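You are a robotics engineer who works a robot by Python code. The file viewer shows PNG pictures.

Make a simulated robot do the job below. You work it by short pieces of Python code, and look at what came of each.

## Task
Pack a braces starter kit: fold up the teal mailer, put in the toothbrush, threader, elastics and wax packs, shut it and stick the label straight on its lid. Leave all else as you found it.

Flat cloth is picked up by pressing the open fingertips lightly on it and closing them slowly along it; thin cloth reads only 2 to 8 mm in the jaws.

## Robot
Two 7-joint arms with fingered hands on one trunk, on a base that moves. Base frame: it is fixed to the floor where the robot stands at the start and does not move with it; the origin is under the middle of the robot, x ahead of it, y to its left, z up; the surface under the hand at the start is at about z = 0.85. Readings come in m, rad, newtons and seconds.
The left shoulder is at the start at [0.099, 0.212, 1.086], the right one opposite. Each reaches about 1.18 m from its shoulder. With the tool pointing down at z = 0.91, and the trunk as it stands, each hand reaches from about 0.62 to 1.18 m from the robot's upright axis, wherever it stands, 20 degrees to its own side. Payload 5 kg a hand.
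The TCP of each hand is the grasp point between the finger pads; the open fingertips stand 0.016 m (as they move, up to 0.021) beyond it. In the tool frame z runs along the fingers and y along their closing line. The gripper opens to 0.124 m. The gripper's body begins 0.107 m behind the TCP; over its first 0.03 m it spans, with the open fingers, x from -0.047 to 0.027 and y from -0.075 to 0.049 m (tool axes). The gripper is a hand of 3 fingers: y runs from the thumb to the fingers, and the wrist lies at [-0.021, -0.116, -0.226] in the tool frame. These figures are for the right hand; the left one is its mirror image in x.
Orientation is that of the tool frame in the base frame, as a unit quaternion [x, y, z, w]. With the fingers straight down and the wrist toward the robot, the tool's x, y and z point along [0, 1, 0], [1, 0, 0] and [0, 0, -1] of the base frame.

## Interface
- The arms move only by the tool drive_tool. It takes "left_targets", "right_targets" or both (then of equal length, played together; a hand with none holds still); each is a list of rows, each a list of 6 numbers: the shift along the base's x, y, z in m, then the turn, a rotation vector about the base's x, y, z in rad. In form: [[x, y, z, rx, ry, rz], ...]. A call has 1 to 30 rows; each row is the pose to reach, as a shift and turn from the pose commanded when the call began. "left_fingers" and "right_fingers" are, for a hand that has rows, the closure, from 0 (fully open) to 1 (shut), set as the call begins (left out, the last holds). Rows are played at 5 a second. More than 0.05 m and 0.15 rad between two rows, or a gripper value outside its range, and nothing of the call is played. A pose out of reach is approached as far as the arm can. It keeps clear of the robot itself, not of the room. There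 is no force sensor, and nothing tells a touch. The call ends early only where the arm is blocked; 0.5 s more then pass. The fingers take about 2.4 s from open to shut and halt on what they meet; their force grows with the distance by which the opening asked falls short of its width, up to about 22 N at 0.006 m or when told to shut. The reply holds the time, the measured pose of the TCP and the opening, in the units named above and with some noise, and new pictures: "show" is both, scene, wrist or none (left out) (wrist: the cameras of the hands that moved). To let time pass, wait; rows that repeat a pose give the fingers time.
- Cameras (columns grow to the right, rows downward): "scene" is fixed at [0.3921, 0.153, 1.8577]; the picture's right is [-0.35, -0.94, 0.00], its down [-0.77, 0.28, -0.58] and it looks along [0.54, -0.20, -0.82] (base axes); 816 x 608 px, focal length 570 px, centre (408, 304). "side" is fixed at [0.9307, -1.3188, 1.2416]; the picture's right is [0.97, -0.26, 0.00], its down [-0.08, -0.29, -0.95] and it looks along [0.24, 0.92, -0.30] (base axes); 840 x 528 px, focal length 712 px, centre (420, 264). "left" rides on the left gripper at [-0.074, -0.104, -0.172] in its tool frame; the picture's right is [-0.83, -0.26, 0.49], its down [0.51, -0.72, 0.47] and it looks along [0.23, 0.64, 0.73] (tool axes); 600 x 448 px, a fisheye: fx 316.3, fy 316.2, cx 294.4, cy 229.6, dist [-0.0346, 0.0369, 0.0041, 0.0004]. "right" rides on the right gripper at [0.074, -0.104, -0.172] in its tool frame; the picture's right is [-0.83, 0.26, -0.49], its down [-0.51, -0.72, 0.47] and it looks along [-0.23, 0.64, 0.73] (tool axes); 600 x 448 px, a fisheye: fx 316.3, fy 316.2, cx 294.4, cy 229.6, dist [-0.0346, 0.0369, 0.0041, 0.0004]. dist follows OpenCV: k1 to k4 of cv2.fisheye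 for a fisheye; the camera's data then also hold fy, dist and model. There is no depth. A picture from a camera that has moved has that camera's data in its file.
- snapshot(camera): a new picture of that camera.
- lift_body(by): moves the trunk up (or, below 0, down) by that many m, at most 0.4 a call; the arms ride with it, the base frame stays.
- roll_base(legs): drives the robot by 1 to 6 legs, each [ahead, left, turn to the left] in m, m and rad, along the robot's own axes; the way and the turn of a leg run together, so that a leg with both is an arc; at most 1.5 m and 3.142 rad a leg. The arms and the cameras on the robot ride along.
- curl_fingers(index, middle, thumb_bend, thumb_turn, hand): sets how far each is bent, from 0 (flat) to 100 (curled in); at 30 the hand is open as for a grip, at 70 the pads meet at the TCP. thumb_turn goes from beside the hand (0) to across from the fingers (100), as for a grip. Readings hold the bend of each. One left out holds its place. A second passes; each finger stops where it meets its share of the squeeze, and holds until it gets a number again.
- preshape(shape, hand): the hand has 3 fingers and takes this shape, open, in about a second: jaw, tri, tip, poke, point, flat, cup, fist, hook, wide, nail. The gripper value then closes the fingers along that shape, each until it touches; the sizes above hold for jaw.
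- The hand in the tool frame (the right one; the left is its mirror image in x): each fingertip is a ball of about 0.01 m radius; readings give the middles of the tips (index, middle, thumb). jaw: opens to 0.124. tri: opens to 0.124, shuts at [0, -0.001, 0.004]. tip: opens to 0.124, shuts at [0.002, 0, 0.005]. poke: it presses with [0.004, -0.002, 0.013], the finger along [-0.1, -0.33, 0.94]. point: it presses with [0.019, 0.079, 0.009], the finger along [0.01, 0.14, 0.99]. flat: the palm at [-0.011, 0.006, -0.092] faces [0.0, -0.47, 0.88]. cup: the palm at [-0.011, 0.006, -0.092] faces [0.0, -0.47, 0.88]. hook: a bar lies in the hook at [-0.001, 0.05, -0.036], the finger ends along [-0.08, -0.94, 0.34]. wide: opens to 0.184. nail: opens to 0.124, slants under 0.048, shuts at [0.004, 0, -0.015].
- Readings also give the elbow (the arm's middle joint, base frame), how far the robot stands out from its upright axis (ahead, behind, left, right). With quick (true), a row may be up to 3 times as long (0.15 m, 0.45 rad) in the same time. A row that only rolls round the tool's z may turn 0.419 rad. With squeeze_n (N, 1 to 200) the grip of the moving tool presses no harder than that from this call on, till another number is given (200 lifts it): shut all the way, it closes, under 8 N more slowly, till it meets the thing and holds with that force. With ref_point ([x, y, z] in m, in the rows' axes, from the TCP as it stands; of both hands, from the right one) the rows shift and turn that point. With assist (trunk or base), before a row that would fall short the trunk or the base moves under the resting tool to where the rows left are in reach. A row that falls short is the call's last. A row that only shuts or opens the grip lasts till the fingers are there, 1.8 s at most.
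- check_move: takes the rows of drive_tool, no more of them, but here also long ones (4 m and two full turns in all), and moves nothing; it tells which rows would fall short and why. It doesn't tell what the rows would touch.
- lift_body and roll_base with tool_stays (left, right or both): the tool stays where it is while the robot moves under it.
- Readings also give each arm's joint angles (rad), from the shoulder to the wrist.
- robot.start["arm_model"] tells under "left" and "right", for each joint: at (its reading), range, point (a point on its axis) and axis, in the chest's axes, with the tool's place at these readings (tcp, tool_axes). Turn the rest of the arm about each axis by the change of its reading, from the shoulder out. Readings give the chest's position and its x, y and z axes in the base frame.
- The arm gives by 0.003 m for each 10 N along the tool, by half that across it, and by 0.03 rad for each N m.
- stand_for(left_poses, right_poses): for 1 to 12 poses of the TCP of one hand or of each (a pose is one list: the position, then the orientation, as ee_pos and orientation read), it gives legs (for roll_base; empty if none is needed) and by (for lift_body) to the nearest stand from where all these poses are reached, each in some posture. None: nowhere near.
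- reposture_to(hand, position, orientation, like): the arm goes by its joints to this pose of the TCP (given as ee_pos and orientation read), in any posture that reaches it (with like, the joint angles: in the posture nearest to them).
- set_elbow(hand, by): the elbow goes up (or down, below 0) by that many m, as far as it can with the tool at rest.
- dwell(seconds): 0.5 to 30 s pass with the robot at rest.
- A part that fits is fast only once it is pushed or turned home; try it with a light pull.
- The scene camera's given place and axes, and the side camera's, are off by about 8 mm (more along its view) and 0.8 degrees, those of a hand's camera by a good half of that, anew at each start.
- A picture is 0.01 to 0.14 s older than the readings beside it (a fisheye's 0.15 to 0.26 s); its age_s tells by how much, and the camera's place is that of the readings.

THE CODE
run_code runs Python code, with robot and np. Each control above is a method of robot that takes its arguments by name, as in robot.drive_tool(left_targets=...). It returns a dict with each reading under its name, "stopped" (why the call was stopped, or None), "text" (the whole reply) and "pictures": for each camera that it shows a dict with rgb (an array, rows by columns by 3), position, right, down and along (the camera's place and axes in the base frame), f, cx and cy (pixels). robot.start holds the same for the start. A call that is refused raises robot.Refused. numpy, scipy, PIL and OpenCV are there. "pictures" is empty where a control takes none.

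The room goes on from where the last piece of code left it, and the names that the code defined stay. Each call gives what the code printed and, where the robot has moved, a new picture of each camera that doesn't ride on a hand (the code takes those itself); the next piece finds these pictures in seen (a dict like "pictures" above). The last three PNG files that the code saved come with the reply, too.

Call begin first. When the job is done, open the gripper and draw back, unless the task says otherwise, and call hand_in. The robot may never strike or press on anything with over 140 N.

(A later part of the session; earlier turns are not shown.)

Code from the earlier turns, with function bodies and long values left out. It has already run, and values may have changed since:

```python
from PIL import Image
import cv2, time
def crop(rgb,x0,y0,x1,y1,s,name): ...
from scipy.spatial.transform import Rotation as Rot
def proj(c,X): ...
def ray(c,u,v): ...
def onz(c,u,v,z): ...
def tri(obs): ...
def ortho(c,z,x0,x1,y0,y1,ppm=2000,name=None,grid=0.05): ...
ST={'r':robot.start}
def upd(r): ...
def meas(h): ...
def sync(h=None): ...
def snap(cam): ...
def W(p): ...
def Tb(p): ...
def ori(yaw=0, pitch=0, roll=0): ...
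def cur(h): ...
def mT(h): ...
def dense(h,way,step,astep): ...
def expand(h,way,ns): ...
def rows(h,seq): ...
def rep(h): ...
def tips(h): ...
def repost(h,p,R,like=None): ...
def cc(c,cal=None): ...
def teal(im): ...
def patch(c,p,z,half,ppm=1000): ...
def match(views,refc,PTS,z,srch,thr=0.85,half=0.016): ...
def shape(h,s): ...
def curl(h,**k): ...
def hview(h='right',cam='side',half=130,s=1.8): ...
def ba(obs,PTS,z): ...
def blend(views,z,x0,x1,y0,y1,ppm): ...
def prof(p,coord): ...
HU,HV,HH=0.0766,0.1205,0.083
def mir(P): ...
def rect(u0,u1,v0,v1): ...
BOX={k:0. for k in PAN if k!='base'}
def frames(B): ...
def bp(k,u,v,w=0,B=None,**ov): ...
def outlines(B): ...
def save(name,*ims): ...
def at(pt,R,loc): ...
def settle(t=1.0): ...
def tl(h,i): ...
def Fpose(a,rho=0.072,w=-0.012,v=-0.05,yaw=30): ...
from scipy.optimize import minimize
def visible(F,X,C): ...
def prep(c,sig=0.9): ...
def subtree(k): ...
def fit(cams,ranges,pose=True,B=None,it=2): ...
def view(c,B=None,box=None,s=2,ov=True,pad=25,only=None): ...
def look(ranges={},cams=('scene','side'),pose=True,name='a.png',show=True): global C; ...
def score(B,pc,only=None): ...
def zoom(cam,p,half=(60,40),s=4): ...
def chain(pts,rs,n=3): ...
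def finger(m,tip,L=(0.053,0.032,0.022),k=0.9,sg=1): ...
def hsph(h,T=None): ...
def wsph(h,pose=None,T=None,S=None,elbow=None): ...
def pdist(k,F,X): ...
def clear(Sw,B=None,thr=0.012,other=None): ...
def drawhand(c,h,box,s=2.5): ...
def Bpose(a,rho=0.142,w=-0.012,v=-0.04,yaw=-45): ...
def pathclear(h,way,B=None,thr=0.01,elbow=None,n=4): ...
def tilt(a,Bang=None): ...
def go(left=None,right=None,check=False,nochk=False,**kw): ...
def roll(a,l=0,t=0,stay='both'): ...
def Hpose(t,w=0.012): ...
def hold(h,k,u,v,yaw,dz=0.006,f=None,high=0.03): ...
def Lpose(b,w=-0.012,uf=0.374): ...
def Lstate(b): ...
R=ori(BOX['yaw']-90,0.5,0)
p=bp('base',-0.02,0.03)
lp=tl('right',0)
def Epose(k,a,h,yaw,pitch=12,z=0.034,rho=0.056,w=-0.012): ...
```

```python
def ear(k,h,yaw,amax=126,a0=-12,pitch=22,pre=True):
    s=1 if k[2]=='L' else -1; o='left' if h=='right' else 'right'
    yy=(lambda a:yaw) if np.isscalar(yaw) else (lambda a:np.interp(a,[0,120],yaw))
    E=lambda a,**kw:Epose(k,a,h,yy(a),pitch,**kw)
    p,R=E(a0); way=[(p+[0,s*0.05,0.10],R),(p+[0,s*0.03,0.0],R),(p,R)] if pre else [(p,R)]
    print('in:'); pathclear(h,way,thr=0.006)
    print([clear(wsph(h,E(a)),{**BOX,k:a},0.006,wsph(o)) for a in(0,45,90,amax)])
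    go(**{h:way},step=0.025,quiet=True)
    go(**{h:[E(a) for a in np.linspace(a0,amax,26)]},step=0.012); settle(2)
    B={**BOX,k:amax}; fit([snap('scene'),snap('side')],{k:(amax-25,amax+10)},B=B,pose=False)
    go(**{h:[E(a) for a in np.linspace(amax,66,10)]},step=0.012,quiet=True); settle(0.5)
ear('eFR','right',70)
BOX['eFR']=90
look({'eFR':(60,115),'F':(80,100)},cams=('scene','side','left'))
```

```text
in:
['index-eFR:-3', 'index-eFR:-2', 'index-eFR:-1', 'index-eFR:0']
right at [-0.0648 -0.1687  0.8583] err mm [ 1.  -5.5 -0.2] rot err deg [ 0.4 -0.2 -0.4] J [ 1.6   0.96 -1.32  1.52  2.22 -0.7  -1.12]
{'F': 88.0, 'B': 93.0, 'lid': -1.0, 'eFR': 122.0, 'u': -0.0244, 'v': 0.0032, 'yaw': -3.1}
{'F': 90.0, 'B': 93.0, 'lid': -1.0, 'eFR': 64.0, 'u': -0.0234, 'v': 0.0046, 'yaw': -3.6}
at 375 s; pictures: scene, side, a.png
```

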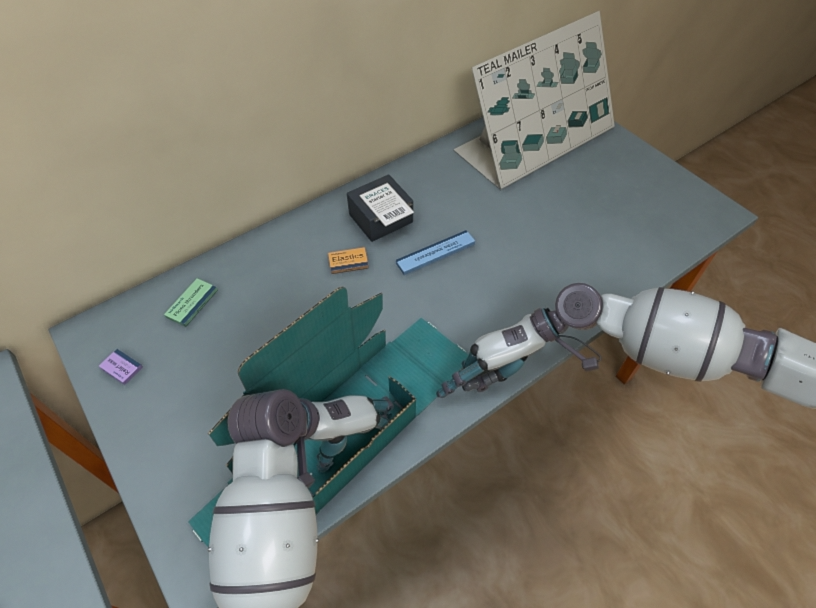

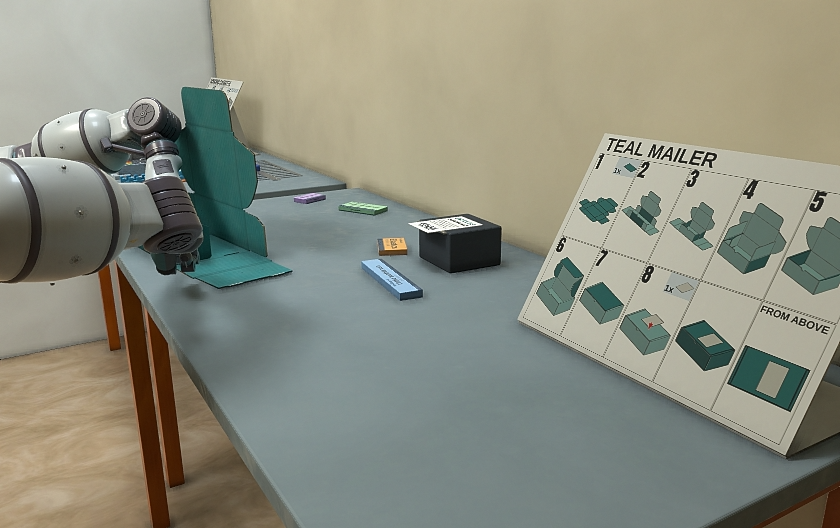

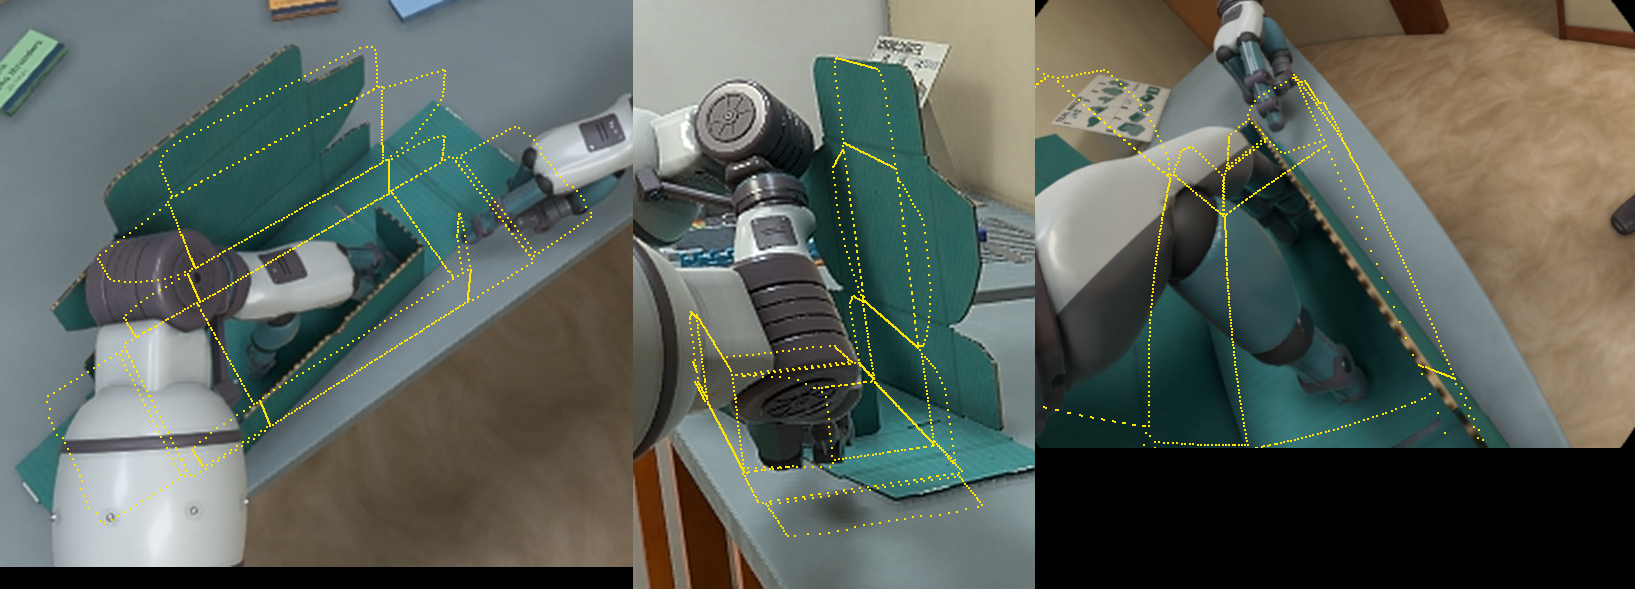

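```python
def relocate(cams,du=0.05,dv=0.08,dy=20,B=None):
    B=BOX if B is None else B
    rng=np.random.default_rng(0); pc=[prep(c,3.0) for c in cams]
    pc=[(c,[(gx*3,gy*3) for gx,gy in G]) for c,G in pc]
    f=lambda x,pc:-score({**B,'u':B['u']+x[0]*0.01,'v':B['v']+x[1]*0.01,'yaw':B['yaw']+x[2]*3},pc)
    X=rng.uniform(-1,1,(700,3))*[du/0.01,dv/0.01,dy/3]; s=np.array([f(x,pc[:1]) for x in X]); res=[]
    for x in X[np.argsort(s)[:6]]:
        r=minimize(f,x,args=(pc,),method='Nelder-Mead',options=dict(initial_simplex=x+np.vstack([np.zeros(3),np.eye(3)*0.7]),xatol=0.05,fatol=0.3)); res.append((r.fun,r.x))
    x=min(res,key=lambda a:a[0])[1]; B['u']+=x[0]*0.01;B['v']+=x[1]*0.01;B['yaw']+=x[2]*3
BOX['eFR']=90
t=time.time(); relocate([C['scene'],C['side']]); print(time.time()-t)
look({'eFR':(70,115),'F':(80,100),'B':(85,100)},cams=('scene','side','right'))
rep('left'); print(tips('left'),ST['r']['left_bend'])
```

```text
6.05289101600647
{'F': 88.0, 'B': 93.0, 'lid': -1.0, 'eFR': 93.0, 'u': -0.0038, 'v': 0.041, 'yaw': 9.5}
left at [-0.0424  0.035   0.8669] err mm [1.1 0.8 6.4] rot err deg [-0.8 -0.3  0.3] J [ 1.45  0.31 -0.74  1.28  1.35 -1.51 -0.96]
[[-0.0531 -0.0283  0.8624]
 [-0.0299 -0.0255  0.8645]
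 [-0.0382  0.1043  0.8621]] [34.0, 38.0, 34.0, 98.0]
at 375 s; pictures: a.png
```

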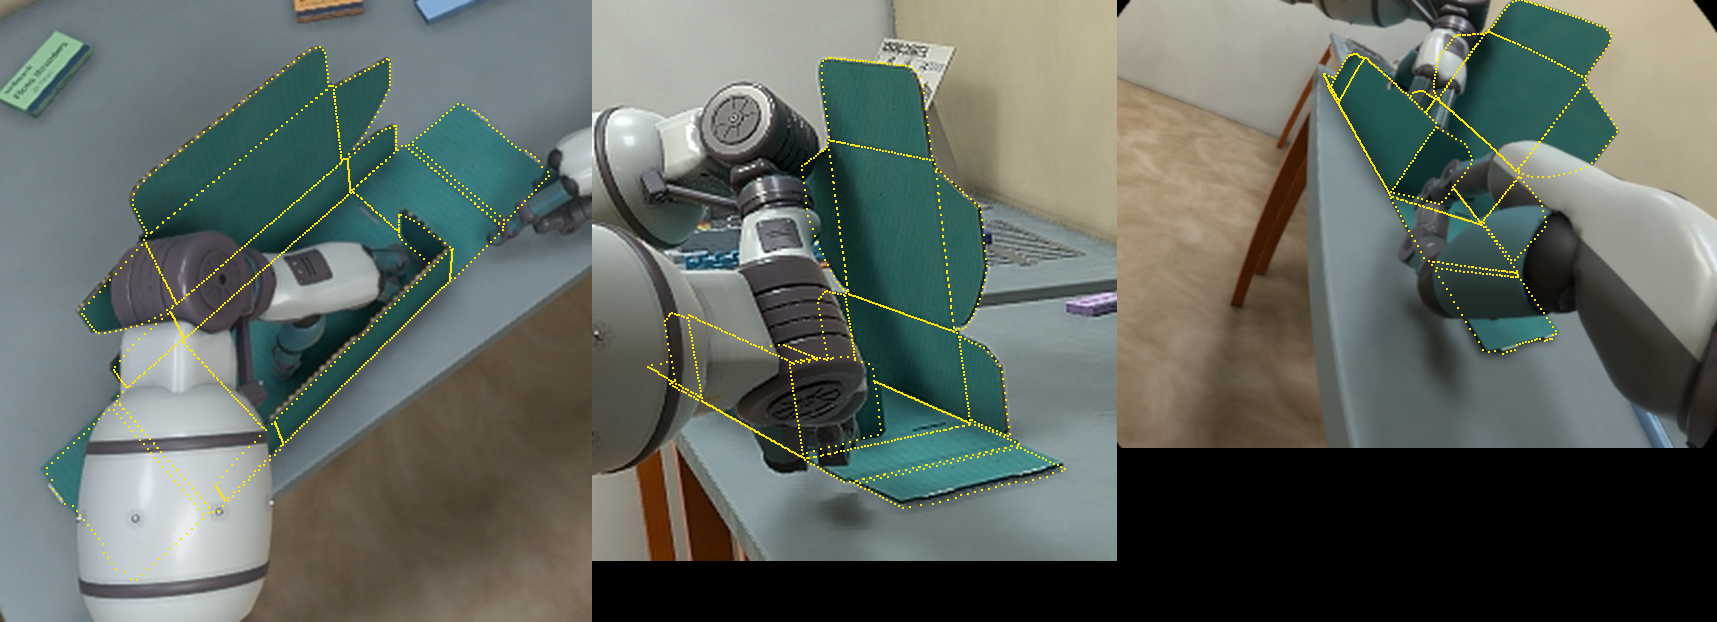

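```python
p,R=cur('right'); go(right=[(p+[0,-0.06,0.04],None)],quiet=True)
go(left=(cur('left')[0]+[0,0,0.02],None),step=0.006,quiet=True)
R=ori(BOX['yaw']-90,0.5,0); p=bp('base',-0.018,0.022); p[2]=0.8675
pathclear('left',[(p+[0,0,0.013],R)],thr=0.006)
hold('left','base',-0.018,0.022,-90,dz=0.010,high=0.013)
look(show=False)
def earsteps(k,h,yaw,seq,pitch=22,cams=('scene','side'),z=0.034,rho=0.058,a0=None):
    for a0,a1 in zip(seq[:-1],seq[1:]):
        E=lambda a:Epose(k,a,h,np.interp(a,[0,120],yaw),pitch,z=z,rho=rho)
        n=int(abs(a1-a0)/5)+1
        go(**{h:[E(a) for a in np.linspace(a0,a1,n+1)[1:]]},step=0.012,quiet=True); settle(0.5)
        print(a1,'err',np.round((mT(h)[0]-cur(h)[0])*1000,1),end=' '); old=dict(BOX); BOX[k]=max(a1,0)
        look({k:(max(a1-30,-3),a1+15)},cams=cams,show=False)
        if abs(BOX['yaw']-old['yaw'])>2 or np.hypot(BOX['u']-old['u'],BOX['v']-old['v'])>0.005: print('box moved'); return False
    return True
def earin(k,h,yaw,pitch=22,z=0.034,rho=0.058):
    s=1 if k[2]=='L' else -1; p,R=Epose(k,-12,h,yaw,pitch,z=z,rho=rho); d=Rot.from_euler('z',BOX['yaw'],degrees=True).apply([0,s,0])
    way=[(p+0.06*d+[0,0,0.05],R),(p+0.035*d,R),(p,R)]
    print('in:'); pathclear(h,way,thr=0.006); go(**{h:way},step=0.025)
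earin('eBR','right',65)
earsteps('eBR','right',(65,65),[-12,10,25,45])
look(cams=('scene','side','right'))
```

```text
0 0 wrist-T:6
left at [-0.0239  0.059   0.8678] err mm [ 1.2 -0.7 10.3] rot err deg [-0.5 -0.5 -0.2] J [ 1.43  0.36 -0.72  1.32  1.29 -1.42 -0.8 ]
[[-0.0228 -0.0056  0.8636]
 [ 0.0012 -0.0029  0.8656]
 [-0.0351  0.1262  0.8629]]
{'F': 88.0, 'B': 93.0, 'lid': -1.0, 'eFR': 93.0, 'u': -0.0038, 'v': 0.0403, 'yaw': 9.3}
in:
right hand would fall short: row 9, 10, 11, 12, 13 (row 9: the arm is stretched; short by 0.011 m and 0.0 rad; another posture of the arm reaches the last pose; with assist the robot looks for a place from which the rows are in reach)
right fingertips at the last pose, as now bent (base frame): [[0.983, 0.021, 0.886], [1.018, -0.085, 0.918], [0.98, -0.03, 0.901]]
Traceback (most recent call last):
  File "code43", line 21, in <module>
    earin('eBR','right',65)
    ~~~~~^^^^^^^^^^^^^^^^^^
  File "code43", line 20, in earin
    print('in:'); pathclear(h,way,thr=0.006); go(**{h:way},step=0.025)
                                              ~~^^^^^^^^^^^^^^^^^^^^^^
  File "code35", line 9, in go
    if 'every row is in reach' not in r['text']: print(r['text']); raise RuntimeError('not in reach; nothing moved')
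                                                                   ^^^^^^^^^^^^^^^^^^^^^^^^^^^^^^^^^^^^^^^^^^^^^^^^^
RuntimeError: not in reach; nothing moved
at 380 s; pictures: scene, side
```

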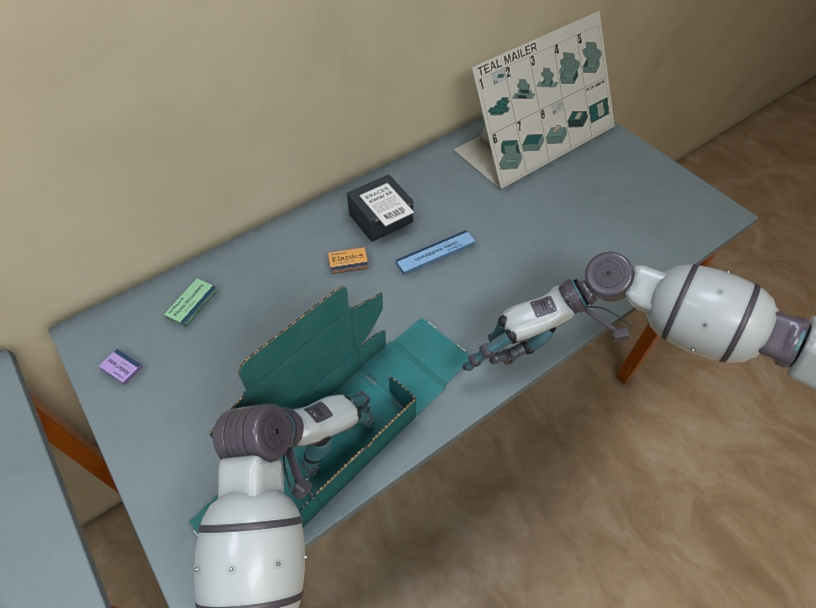

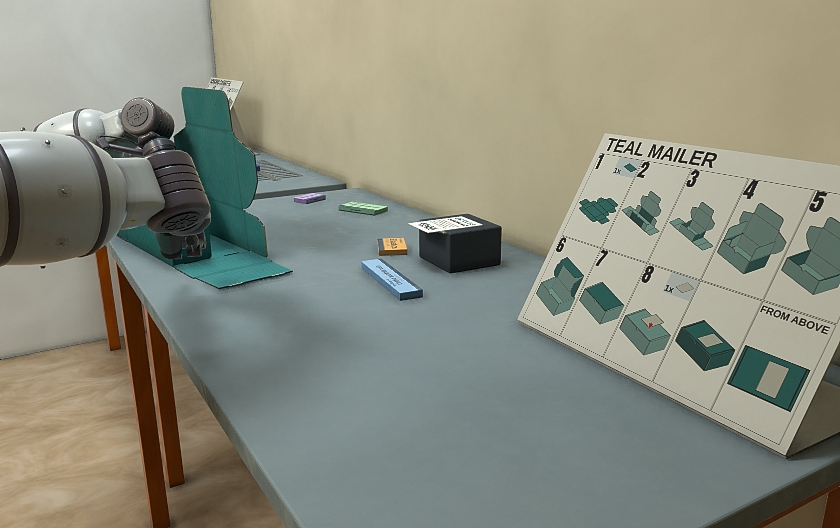

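```python
go(left=(cur('left')[0]+[0,0,0.022],None),step=0.006,quiet=True)
roll(0.10)
hold('left','base',-0.02,0.022,-90,dz=0.010,high=0.012)
earin('eBR','right',65)
earsteps('eBR','right',(65,65),[-12,10,25,45])
look(cams=('scene','side','right'))
```

```text
robot at [-0.7546  0.0355] -0.16963238217996113
left at [-0.0269  0.0575  0.8666] err mm [ 0.2 -1.3  9.1] rot err deg [-0.6 -0.7  0.1] J [ 1.28  0.47 -0.7   1.67  1.26 -1.43 -0.61]
[[-0.0237 -0.0073  0.8641]
 [-0.0011 -0.0033  0.8646]
 [-0.0377  0.1245  0.8623]]
in:
right at [ 0.1185 -0.1877  0.8565] err mm [-1.9  0.  -1.1] rot err deg [ 0.  -0.   0.1] J [ 1.64  0.74 -1.24  1.09  2.28 -1.02 -1.35]
10 err [-0.3 -0.3  1.6] {'F': 88.0, 'B': 93.0, 'lid': -1.0, 'eFR': 93.0, 'eBR': 9.0, 'u': -0.0047, 'v': 0.0404, 'yaw': 9.3}
25 err [ 1.1 -0.6  2.8] {'F': 88.0, 'B': 93.0, 'lid': -1.0, 'eFR': 93.0, 'eBR': 6.0, 'u': -0.0023, 'v': 0.0387, 'yaw': 8.9}
45 err [ 1.2 -3.1  3.2] {'F': 88.0, 'B': 93.0, 'lid': -1.0, 'eFR': 93.0, 'eBR': 33.0, 'u': -0.013, 'v': 0.0487, 'yaw': 6.1}
box moved
{'F': 88.0, 'B': 93.0, 'lid': -1.0, 'eFR': 93.0, 'eBR': 33.0, 'u': -0.0127, 'v': 0.0477, 'yaw': 5.9}
at 396 s; pictures: scene, side, a.png
```

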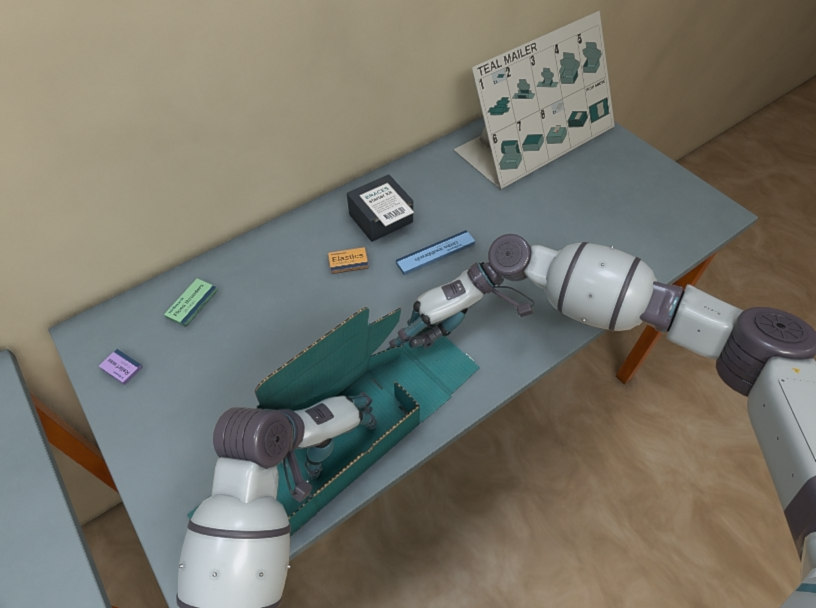

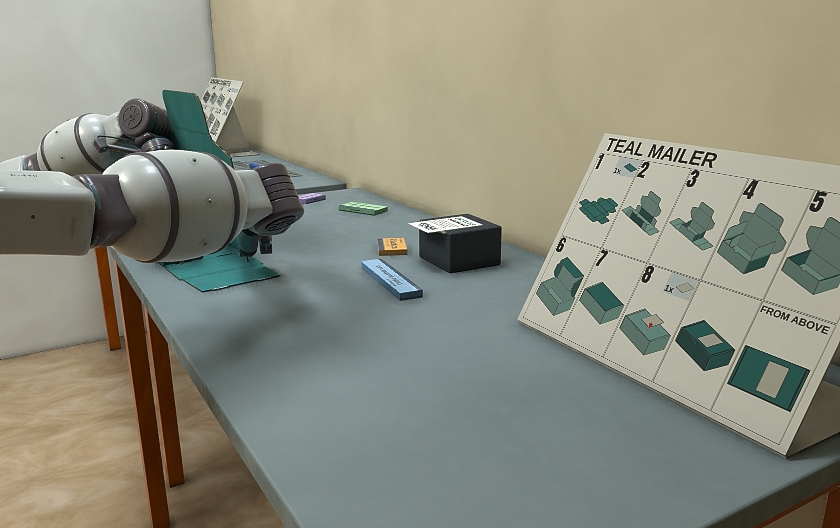

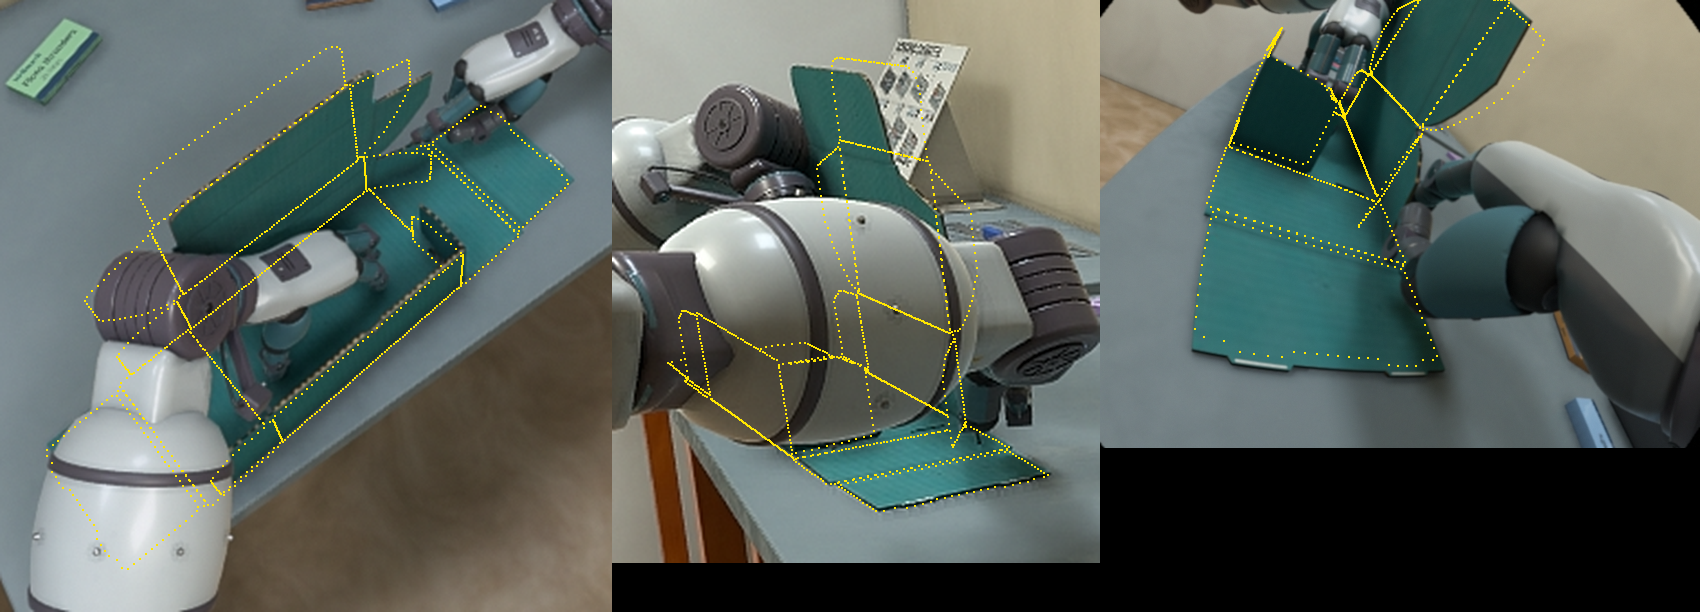

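```python
def big(c,box,s=3,g=1.0):
    im=Image.fromarray(c['rgb']).crop(box); im=im.resize((int(im.width*s),int(im.height*s)),Image.LANCZOS)
    return np.clip(255*(np.array(im)/255.)**(1/g),0,255).astype(np.uint8)
fit([C['scene'],C['right'],C['side']],{'B':(90,115),'lid':(-10,10),'eBR':(-5,60),'eFR':(70,100)})
save('a.png',big(C['right'],(200,60,380,300),3,1.6),big(C['scene'],(350,300,470,420),5,1.4))
print(tips('right'),bp('eBR',0.11,-0.175))
```

```text
{'F': 88.0, 'B': 97.0, 'lid': 4.0, 'eFR': 78.0, 'eBR': 14.0, 'u': -0.0112, 'v': 0.0479, 'yaw': 5.6}
[[ 0.0673 -0.1236  0.8876]
 [ 0.0668 -0.2337  0.9184]
 [ 0.0486 -0.168   0.902 ]] [ 0.0641 -0.1189  0.8834]
at 396 s; pictures: a.png
```

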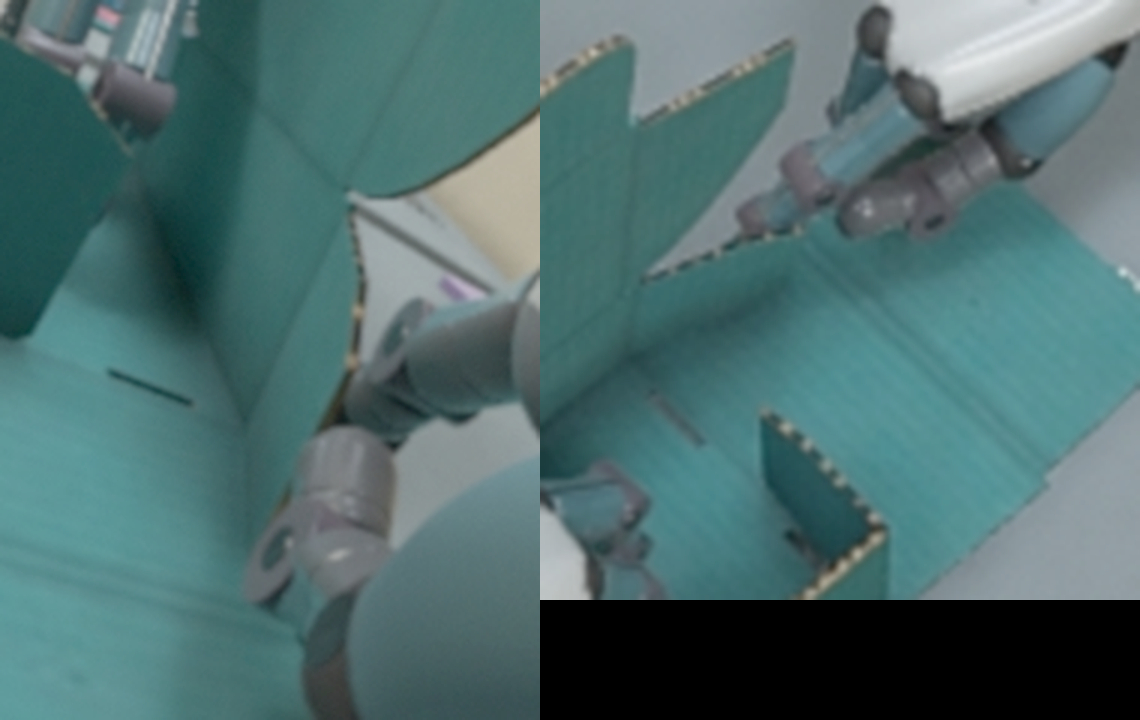

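```python
p,R=cur('right'); go(right=(p+[0.025,-0.008,0],None),step=0.008,quiet=True); settle(0.7)
look({'B':(85,105),'lid':(-5,10),'eBR':(-5,30),'eFR':(70,100)},cams=('scene','side','right'),show=False)
E=Epose('eBR',-8,'right',75,20,z=0.016,rho=0.06); print(clear(wsph('right',E)))
go(right=E,step=0.008)
def earsteps(k,h,yaw,seq,pitch=20,cams=('scene','side'),z=0.016,rho=0.06):
    wall='B' if k[1]=='B' else 'F'
    for a0,a1 in zip(seq[:-1],seq[1:]):
        w0=BOX[wall]; BOX[wall]=min(w0,91)
        E=lambda a:Epose(k,a,h,np.interp(a,[0,120],yaw),pitch,z=z,rho=rho)
        n=int(abs(a1-a0)/5)+1
        go(**{h:[E(a) for a in np.linspace(a0,a1,n+1)[1:]]},step=0.012,quiet=True); settle(0.5)
        print(a1,'err',np.round((mT(h)[0]-cur(h)[0])*1000,1),end=' '); old=dict(BOX); BOX[k]=max(a1,0); BOX[wall]=w0
        look({wall:(82,102),k:(max(a1-35,-3),a1+15)},cams=cams,show=False)
        if abs(BOX['yaw']-old['yaw'])>2 or np.hypot(BOX['u']-old['u'],BOX['v']-old['v'])>0.005: print('box moved'); return False
    return True
earsteps('eBR','right',(75,65),[-8,15,35,55],cams=('scene','right'))
save('a.png',view(C['scene'],s=1.8),view(C['right'],box=(0,0,600,448),s=1.2))
```

```text
{'F': 88.0, 'B': 95.0, 'lid': 1.0, 'eFR': 81.0, 'eBR': 6.0, 'u': -0.0107, 'v': 0.0415, 'yaw': 5.5}
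index-TABLE:8
right at [ 0.1055 -0.2003  0.8452] err mm [-1.7 -1.1  2.1] rot err deg [-0.   0.2  0.3] J [ 1.64  0.72 -1.24  1.03  2.28 -1.14 -1.44]
15 err [-3.2  0.6  1. ] {'F': 88.0, 'B': 95.0, 'lid': 1.0, 'eFR': 81.0, 'eBR': 15.0, 'u': -0.0103, 'v': 0.0435, 'yaw': 5.4}
35 err [-0.8 -0.5  1.6] {'F': 88.0, 'B': 92.0, 'lid': 1.0, 'eFR': 81.0, 'eBR': 38.0, 'u': -0.0103, 'v': 0.0434, 'yaw': 5.4}
55 err [-1.2 -1.7  1.2] {'F': 88.0, 'B': 91.0, 'lid': 1.0, 'eFR': 81.0, 'eBR': 57.0, 'u': -0.0111, 'v': 0.0417, 'yaw': 5.5}
at 405 s; pictures: scene, side, a.png
```

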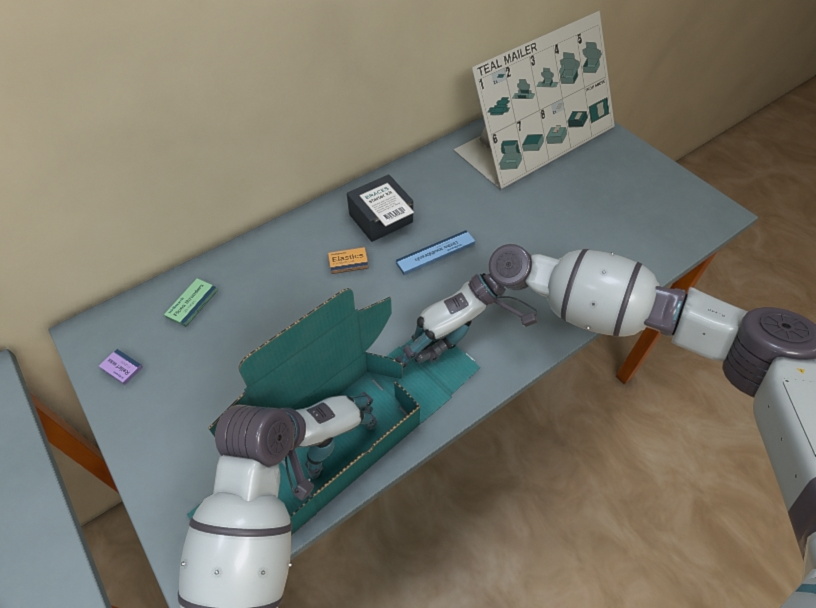

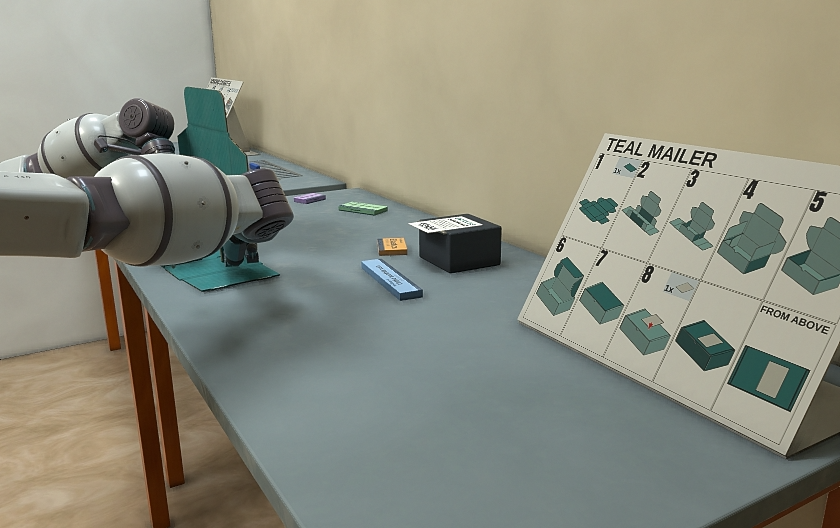

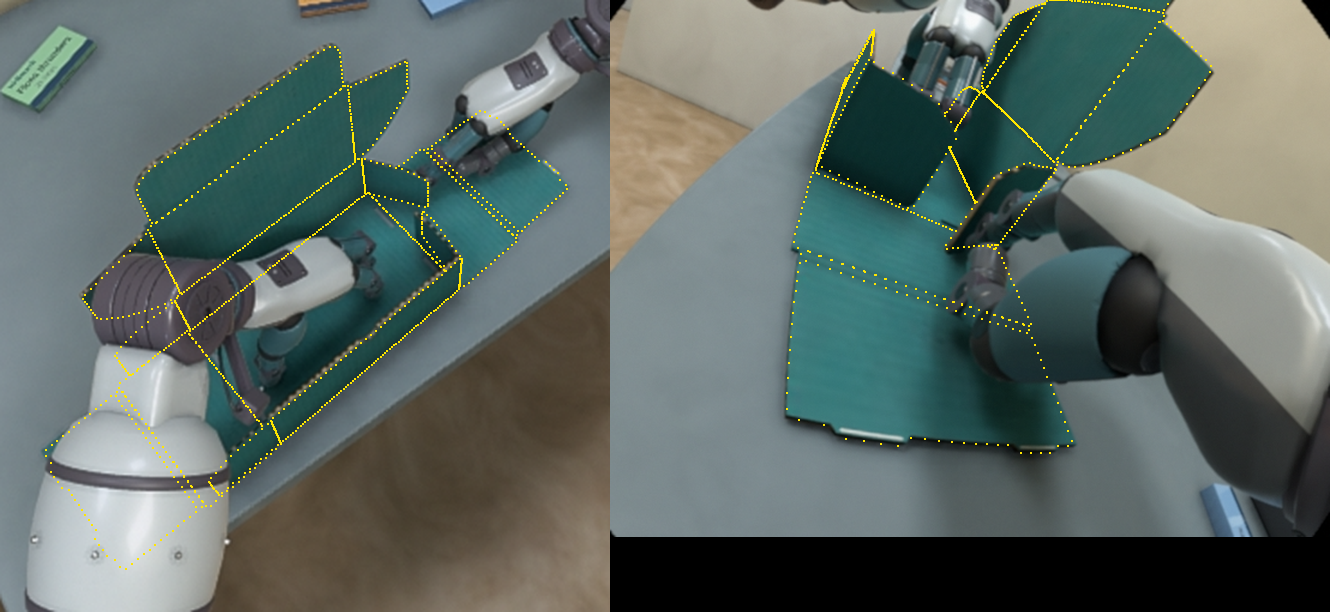

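```python
for y in(70,78,85): print(y,[clear(wsph('right',Epose('eBR',a,'right',y,20,z=0.016,rho=0.056)),{**BOX,'eBR':a},0.005,wsph('left')) for a in(90,110,128)])
ok=earsteps('eBR','right',(66,80),[55,80,105,128],cams=('scene','right'),rho=0.056)
if ok:
    settle(2); go(right=[Epose('eBR',a,'right',78,20,z=0.016,rho=0.056) for a in range(120,69,-10)],step=0.012,quiet=True); settle(0.5)
    look({'eBR':(75,115),'eFR':(70,100),'B':(82,100)},cams=('scene','right'))
```

```text
70 ['index-eBR:-2 index-SR:4', 'index-eBR:-3 index-base:4', 'index-eBR:-3 thumb-eFR:2 index-base:4']
78 ['index-eBR:-2 index-SR:4', 'index-eBR:-3 index-base:4', 'index-eBR:-3 index-base:4']
85 ['index-eBR:-2 index-SR:4', 'index-eBR:-3 index-base:4', 'index-eBR:-3 index-base:4']
80 err [-3.  -1.5  1.7] {'F': 88.0, 'B': 91.0, 'lid': 1.0, 'eFR': 81.0, 'eBR': 87.0, 'u': -0.0098, 'v': 0.0414, 'yaw': 5.6}
105 err [-1.7 -0.3  2.5] {'F': 88.0, 'B': 91.0, 'lid': 1.0, 'eFR': 81.0, 'eBR': 102.0, 'u': -0.0099, 'v': 0.0411, 'yaw': 5.4}
128 err [-1.7  0.3  0.3] {'F': 88.0, 'B': 91.0, 'lid': 1.0, 'eFR': 81.0, 'eBR': 129.0, 'u': -0.0092, 'v': 0.0406, 'yaw': 5.2}
{'F': 88.0, 'B': 90.0, 'lid': 1.0, 'eFR': 83.0, 'eBR': 97.0, 'u': -0.0117, 'v': 0.0415, 'yaw': 5.6}
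at 416 s; pictures: scene, side, a.png
```

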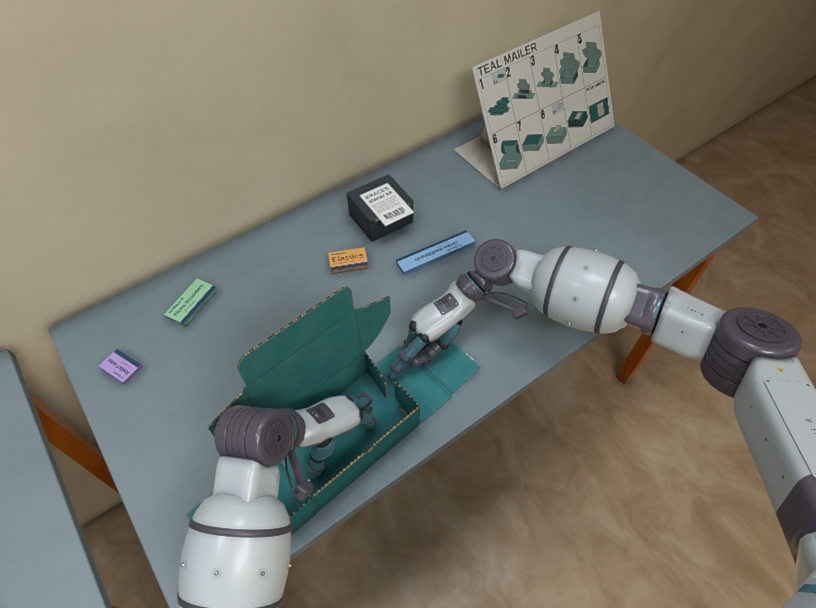

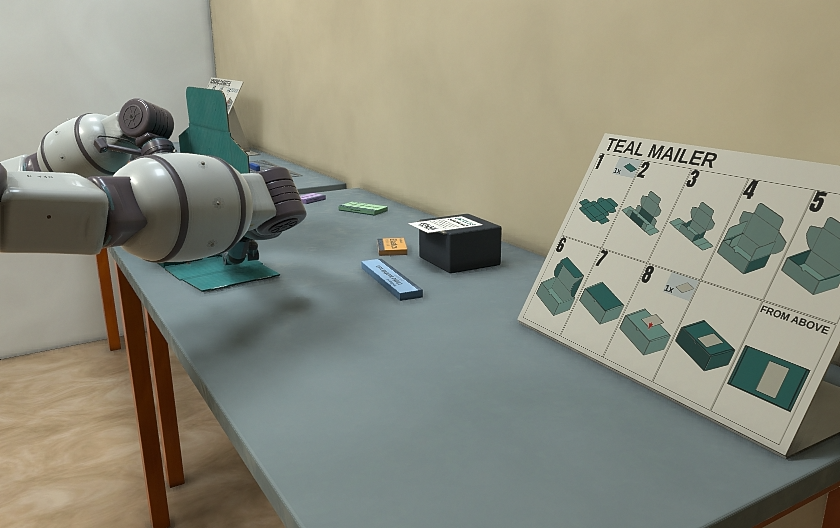

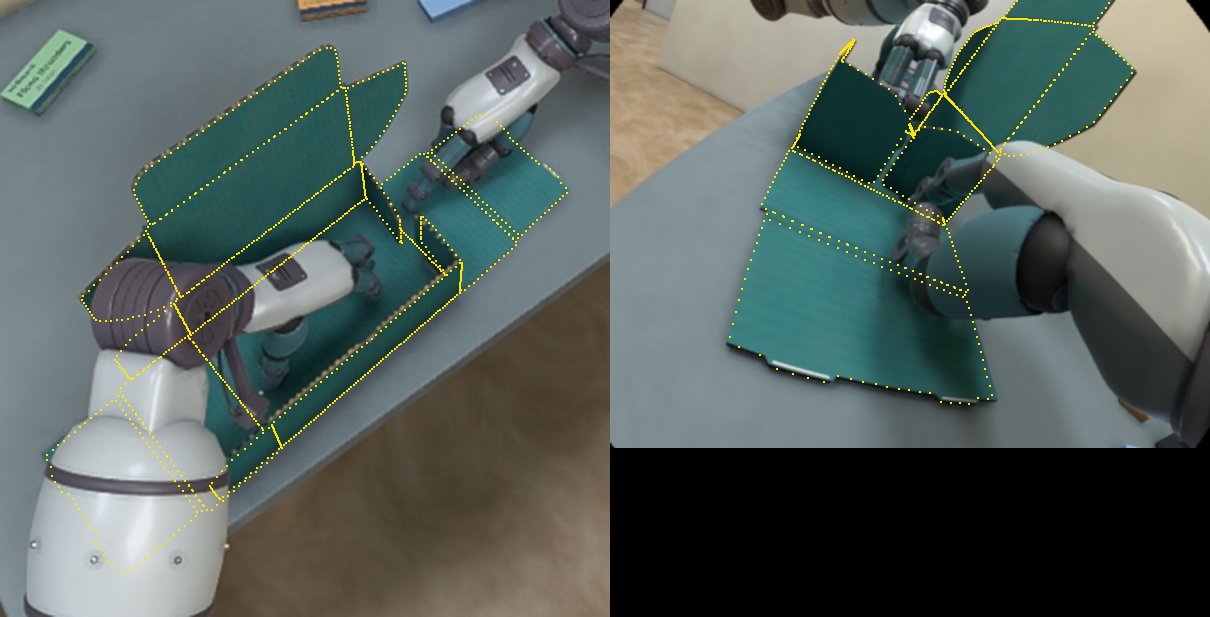

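```python
E=lambda a:Epose('eFR',a,'right',80,20,z=0.018,rho=0.056)
print([clear(wsph('right',E(a)),{**BOX,'eFR':max(a,83)},0.005,wsph('left')) for a in(65,100,126)])
pathclear('right',[E(65)],thr=0.004)
go(right=E(65),step=0.012,quiet=True)
go(right=[E(a) for a in range(70,128,4)],step=0.012,quiet=True); settle(2)
go(right=[E(a) for a in range(120,64,-10)],step=0.012,quiet=True); settle(0.5)
look({'eBR':(75,115),'eFR':(70,110),'F':(80,98)},cams=('scene','right'),show=False)
p,R=cur('right'); go(right=[(p+[0,-0.06,0.03],None),(p+[0,-0.10,0.15],None)],quiet=True)
shape('right','jaw'); go(right=(cur('right')[0],None),rf=0.1,quiet=True)
p,R=cur('left'); go(left=[(p+[0,0,0.02],None),(p+[-0.02,0,0.13],None),(p+[-0.06,0.22,0.15],ori(-70,15,0))],step=0.025,quiet=True)
shape('left','point')
R=ori(BOX['yaw']+90,0.5,0); p=bp('base',-0.02,-0.015); p[2]=0.8675
way=[(p+[-0.01,-0.15,0.14],R),(p+[-0.01,0,0.13],R),(p+[0,0,0.03],R)]
pathclear('right',way,thr=0.008); go(right=way)
hold('right','base',-0.02,-0.015,90,dz=0.009,high=0.02)
look({'eBR':(75,115),'eFR':(70,110)},cams=('scene','left'))
```

```text
['', 'index-eFR:-2', 'index-eFR:-1']
{'F': 91.0, 'B': 90.0, 'lid': 1.0, 'eFR': 99.0, 'eBR': 102.0, 'u': -0.0116, 'v': 0.0418, 'yaw': 5.6}
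right jaw [30.0, 36.0, 34.0, 98.0] [[0.0088, 0.0707, 0.0041], [-0.0137, 0.0624, 0.0052], [0.0014, -0.0639, 0.0046]] 0.1144
left point [27.0, 98.0, 99.0, 64.0] [[-0.0176, 0.0749, 0.002], [0.0134, -0.0092, -0.0658], [-0.0237, 0.0394, -0.0327]] 0.0
right at [-0.0327  0.0266  0.8988] err mm [-2.7  1.7  1.3] rot err deg [-0.   0.  -0.3] J [ 1.84  0.62 -1.45  1.59  1.85 -1.08 -0.83]
right at [-0.0315  0.0261  0.8667] err mm [-1.5  1.2  8.2] rot err deg [ 0.5 -0.  -0.3] J [ 1.79  0.61 -1.46  1.57  1.84 -1.05 -0.87]
[[-0.0455  0.0865  0.8615]
 [-0.021   0.0931  0.8637]
 [-0.0255 -0.0383  0.8617]]
{'F': 91.0, 'B': 90.0, 'lid': 1.0, 'eFR': 97.0, 'eBR': 76.0, 'u': -0.0113, 'v': 0.0433, 'yaw': 5.2}
at 442 s; pictures: scene, side, a.png
```

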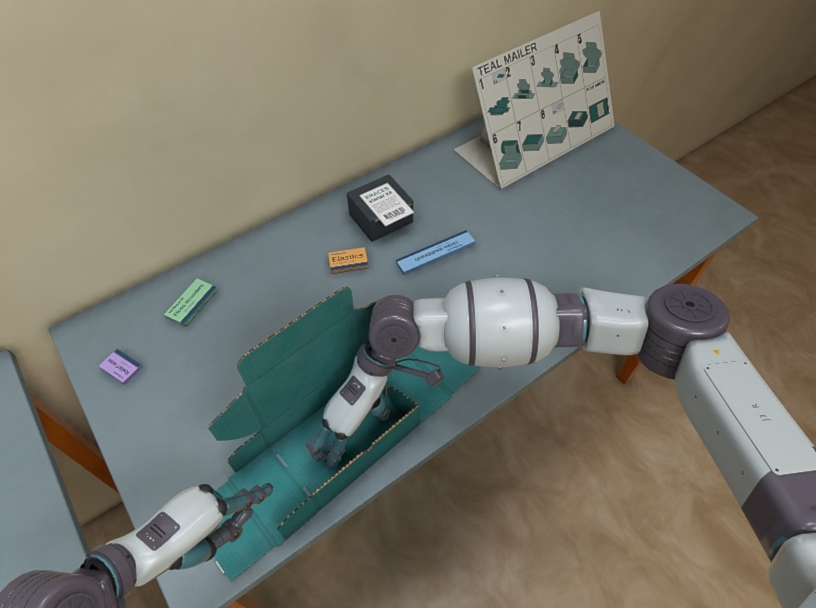

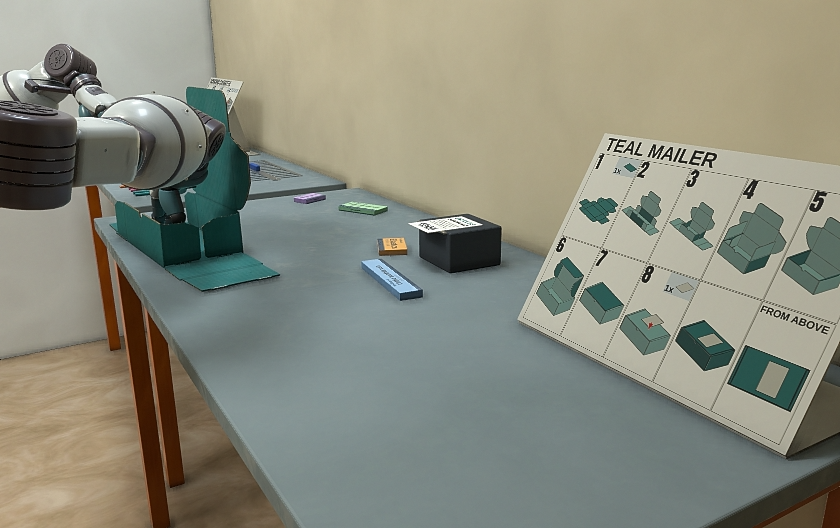

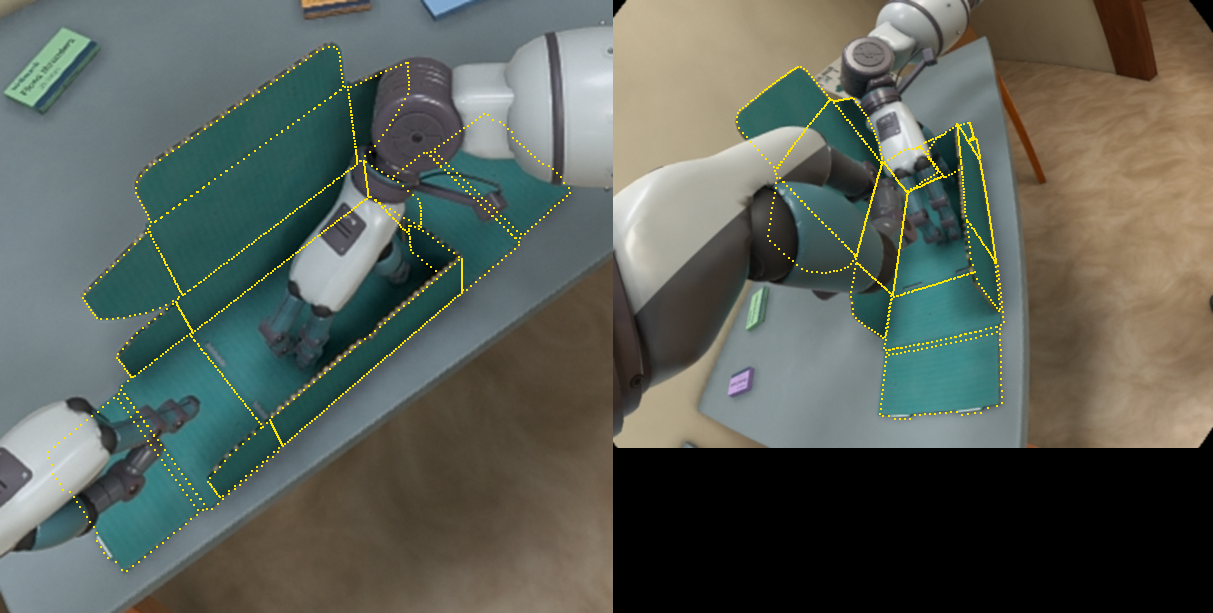

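```python
BOX.update(eBR=98,eFR=98)
print(Tb(ST['r']['left_elbow']))
earin('eFL','left',75,20,z=0.016,rho=0.06); print(Tb(ST['r']['left_elbow']))
def earall(k,h,yaw,amax=125):
    ok=earsteps(k,h,yaw,[-12,15,35,60],cams=('scene',h))
    if ok: ok=earsteps(k,h,yaw,[60,95,amax],cams=('scene',h),rho=0.056)
    if ok:
        settle(2); go(**{h:[Epose(k,a,h,yaw[1],20,z=0.016,rho=0.056) for a in range(amax-8,64,-10)]},step=0.012,quiet=True); settle(0.5)
    look({k:(75,115)} if ok else {},cams=('scene',h))
    return ok
earall('eFL','left',(75,80))
```

```text
[-0.4762  0.5977  0.9693]
in:
left at [-0.1358  0.2817  0.8452] err mm [-1.7  2.9 -1.1] rot err deg [ 0.2 -0.2  0.1] J [ 0.66  0.8  -0.12  1.93  1.61 -1.21 -0.87]
[-0.5866  0.5886  0.8996]
15 err [1.1 0.3 0.1] {'F': 94.0, 'B': 90.0, 'lid': 1.0, 'eFL': 17.0, 'eFR': 98.0, 'eBR': 98.0, 'u': -0.0106, 'v': 0.0409, 'yaw': 5.4}
35 err [ 0.2  1.4 -0.2] {'F': 94.0, 'B': 90.0, 'lid': 1.0, 'eFL': 38.0, 'eFR': 98.0, 'eBR': 98.0, 'u': -0.0104, 'v': 0.0408, 'yaw': 5.5}
60 err [ 1.5  1.1 -0.3] {'F': 93.0, 'B': 90.0, 'lid': 1.0, 'eFL': 56.0, 'eFR': 98.0, 'eBR': 98.0, 'u': -0.0104, 'v': 0.0414, 'yaw': 5.5}
95 err [ 0.7  0.6 -0.3] {'F': 93.0, 'B': 90.0, 'lid': 1.0, 'eFL': 73.0, 'eFR': 98.0, 'eBR': 98.0, 'u': -0.0104, 'v': 0.0418, 'yaw': 5.4}
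125 err [ 1.4  2.5 -0.7] {'F': 93.0, 'B': 90.0, 'lid': 1.0, 'eFL': 121.0, 'eFR': 98.0, 'eBR': 98.0, 'u': -0.0108, 'v': 0.0429, 'yaw': 5.3}
{'F': 93.0, 'B': 90.0, 'lid': 1.0, 'eFL': 92.0, 'eFR': 98.0, 'eBR': 98.0, 'u': -0.0104, 'v': 0.0436, 'yaw': 5.3}
at 461 s; pictures: scene, side, a.png
```

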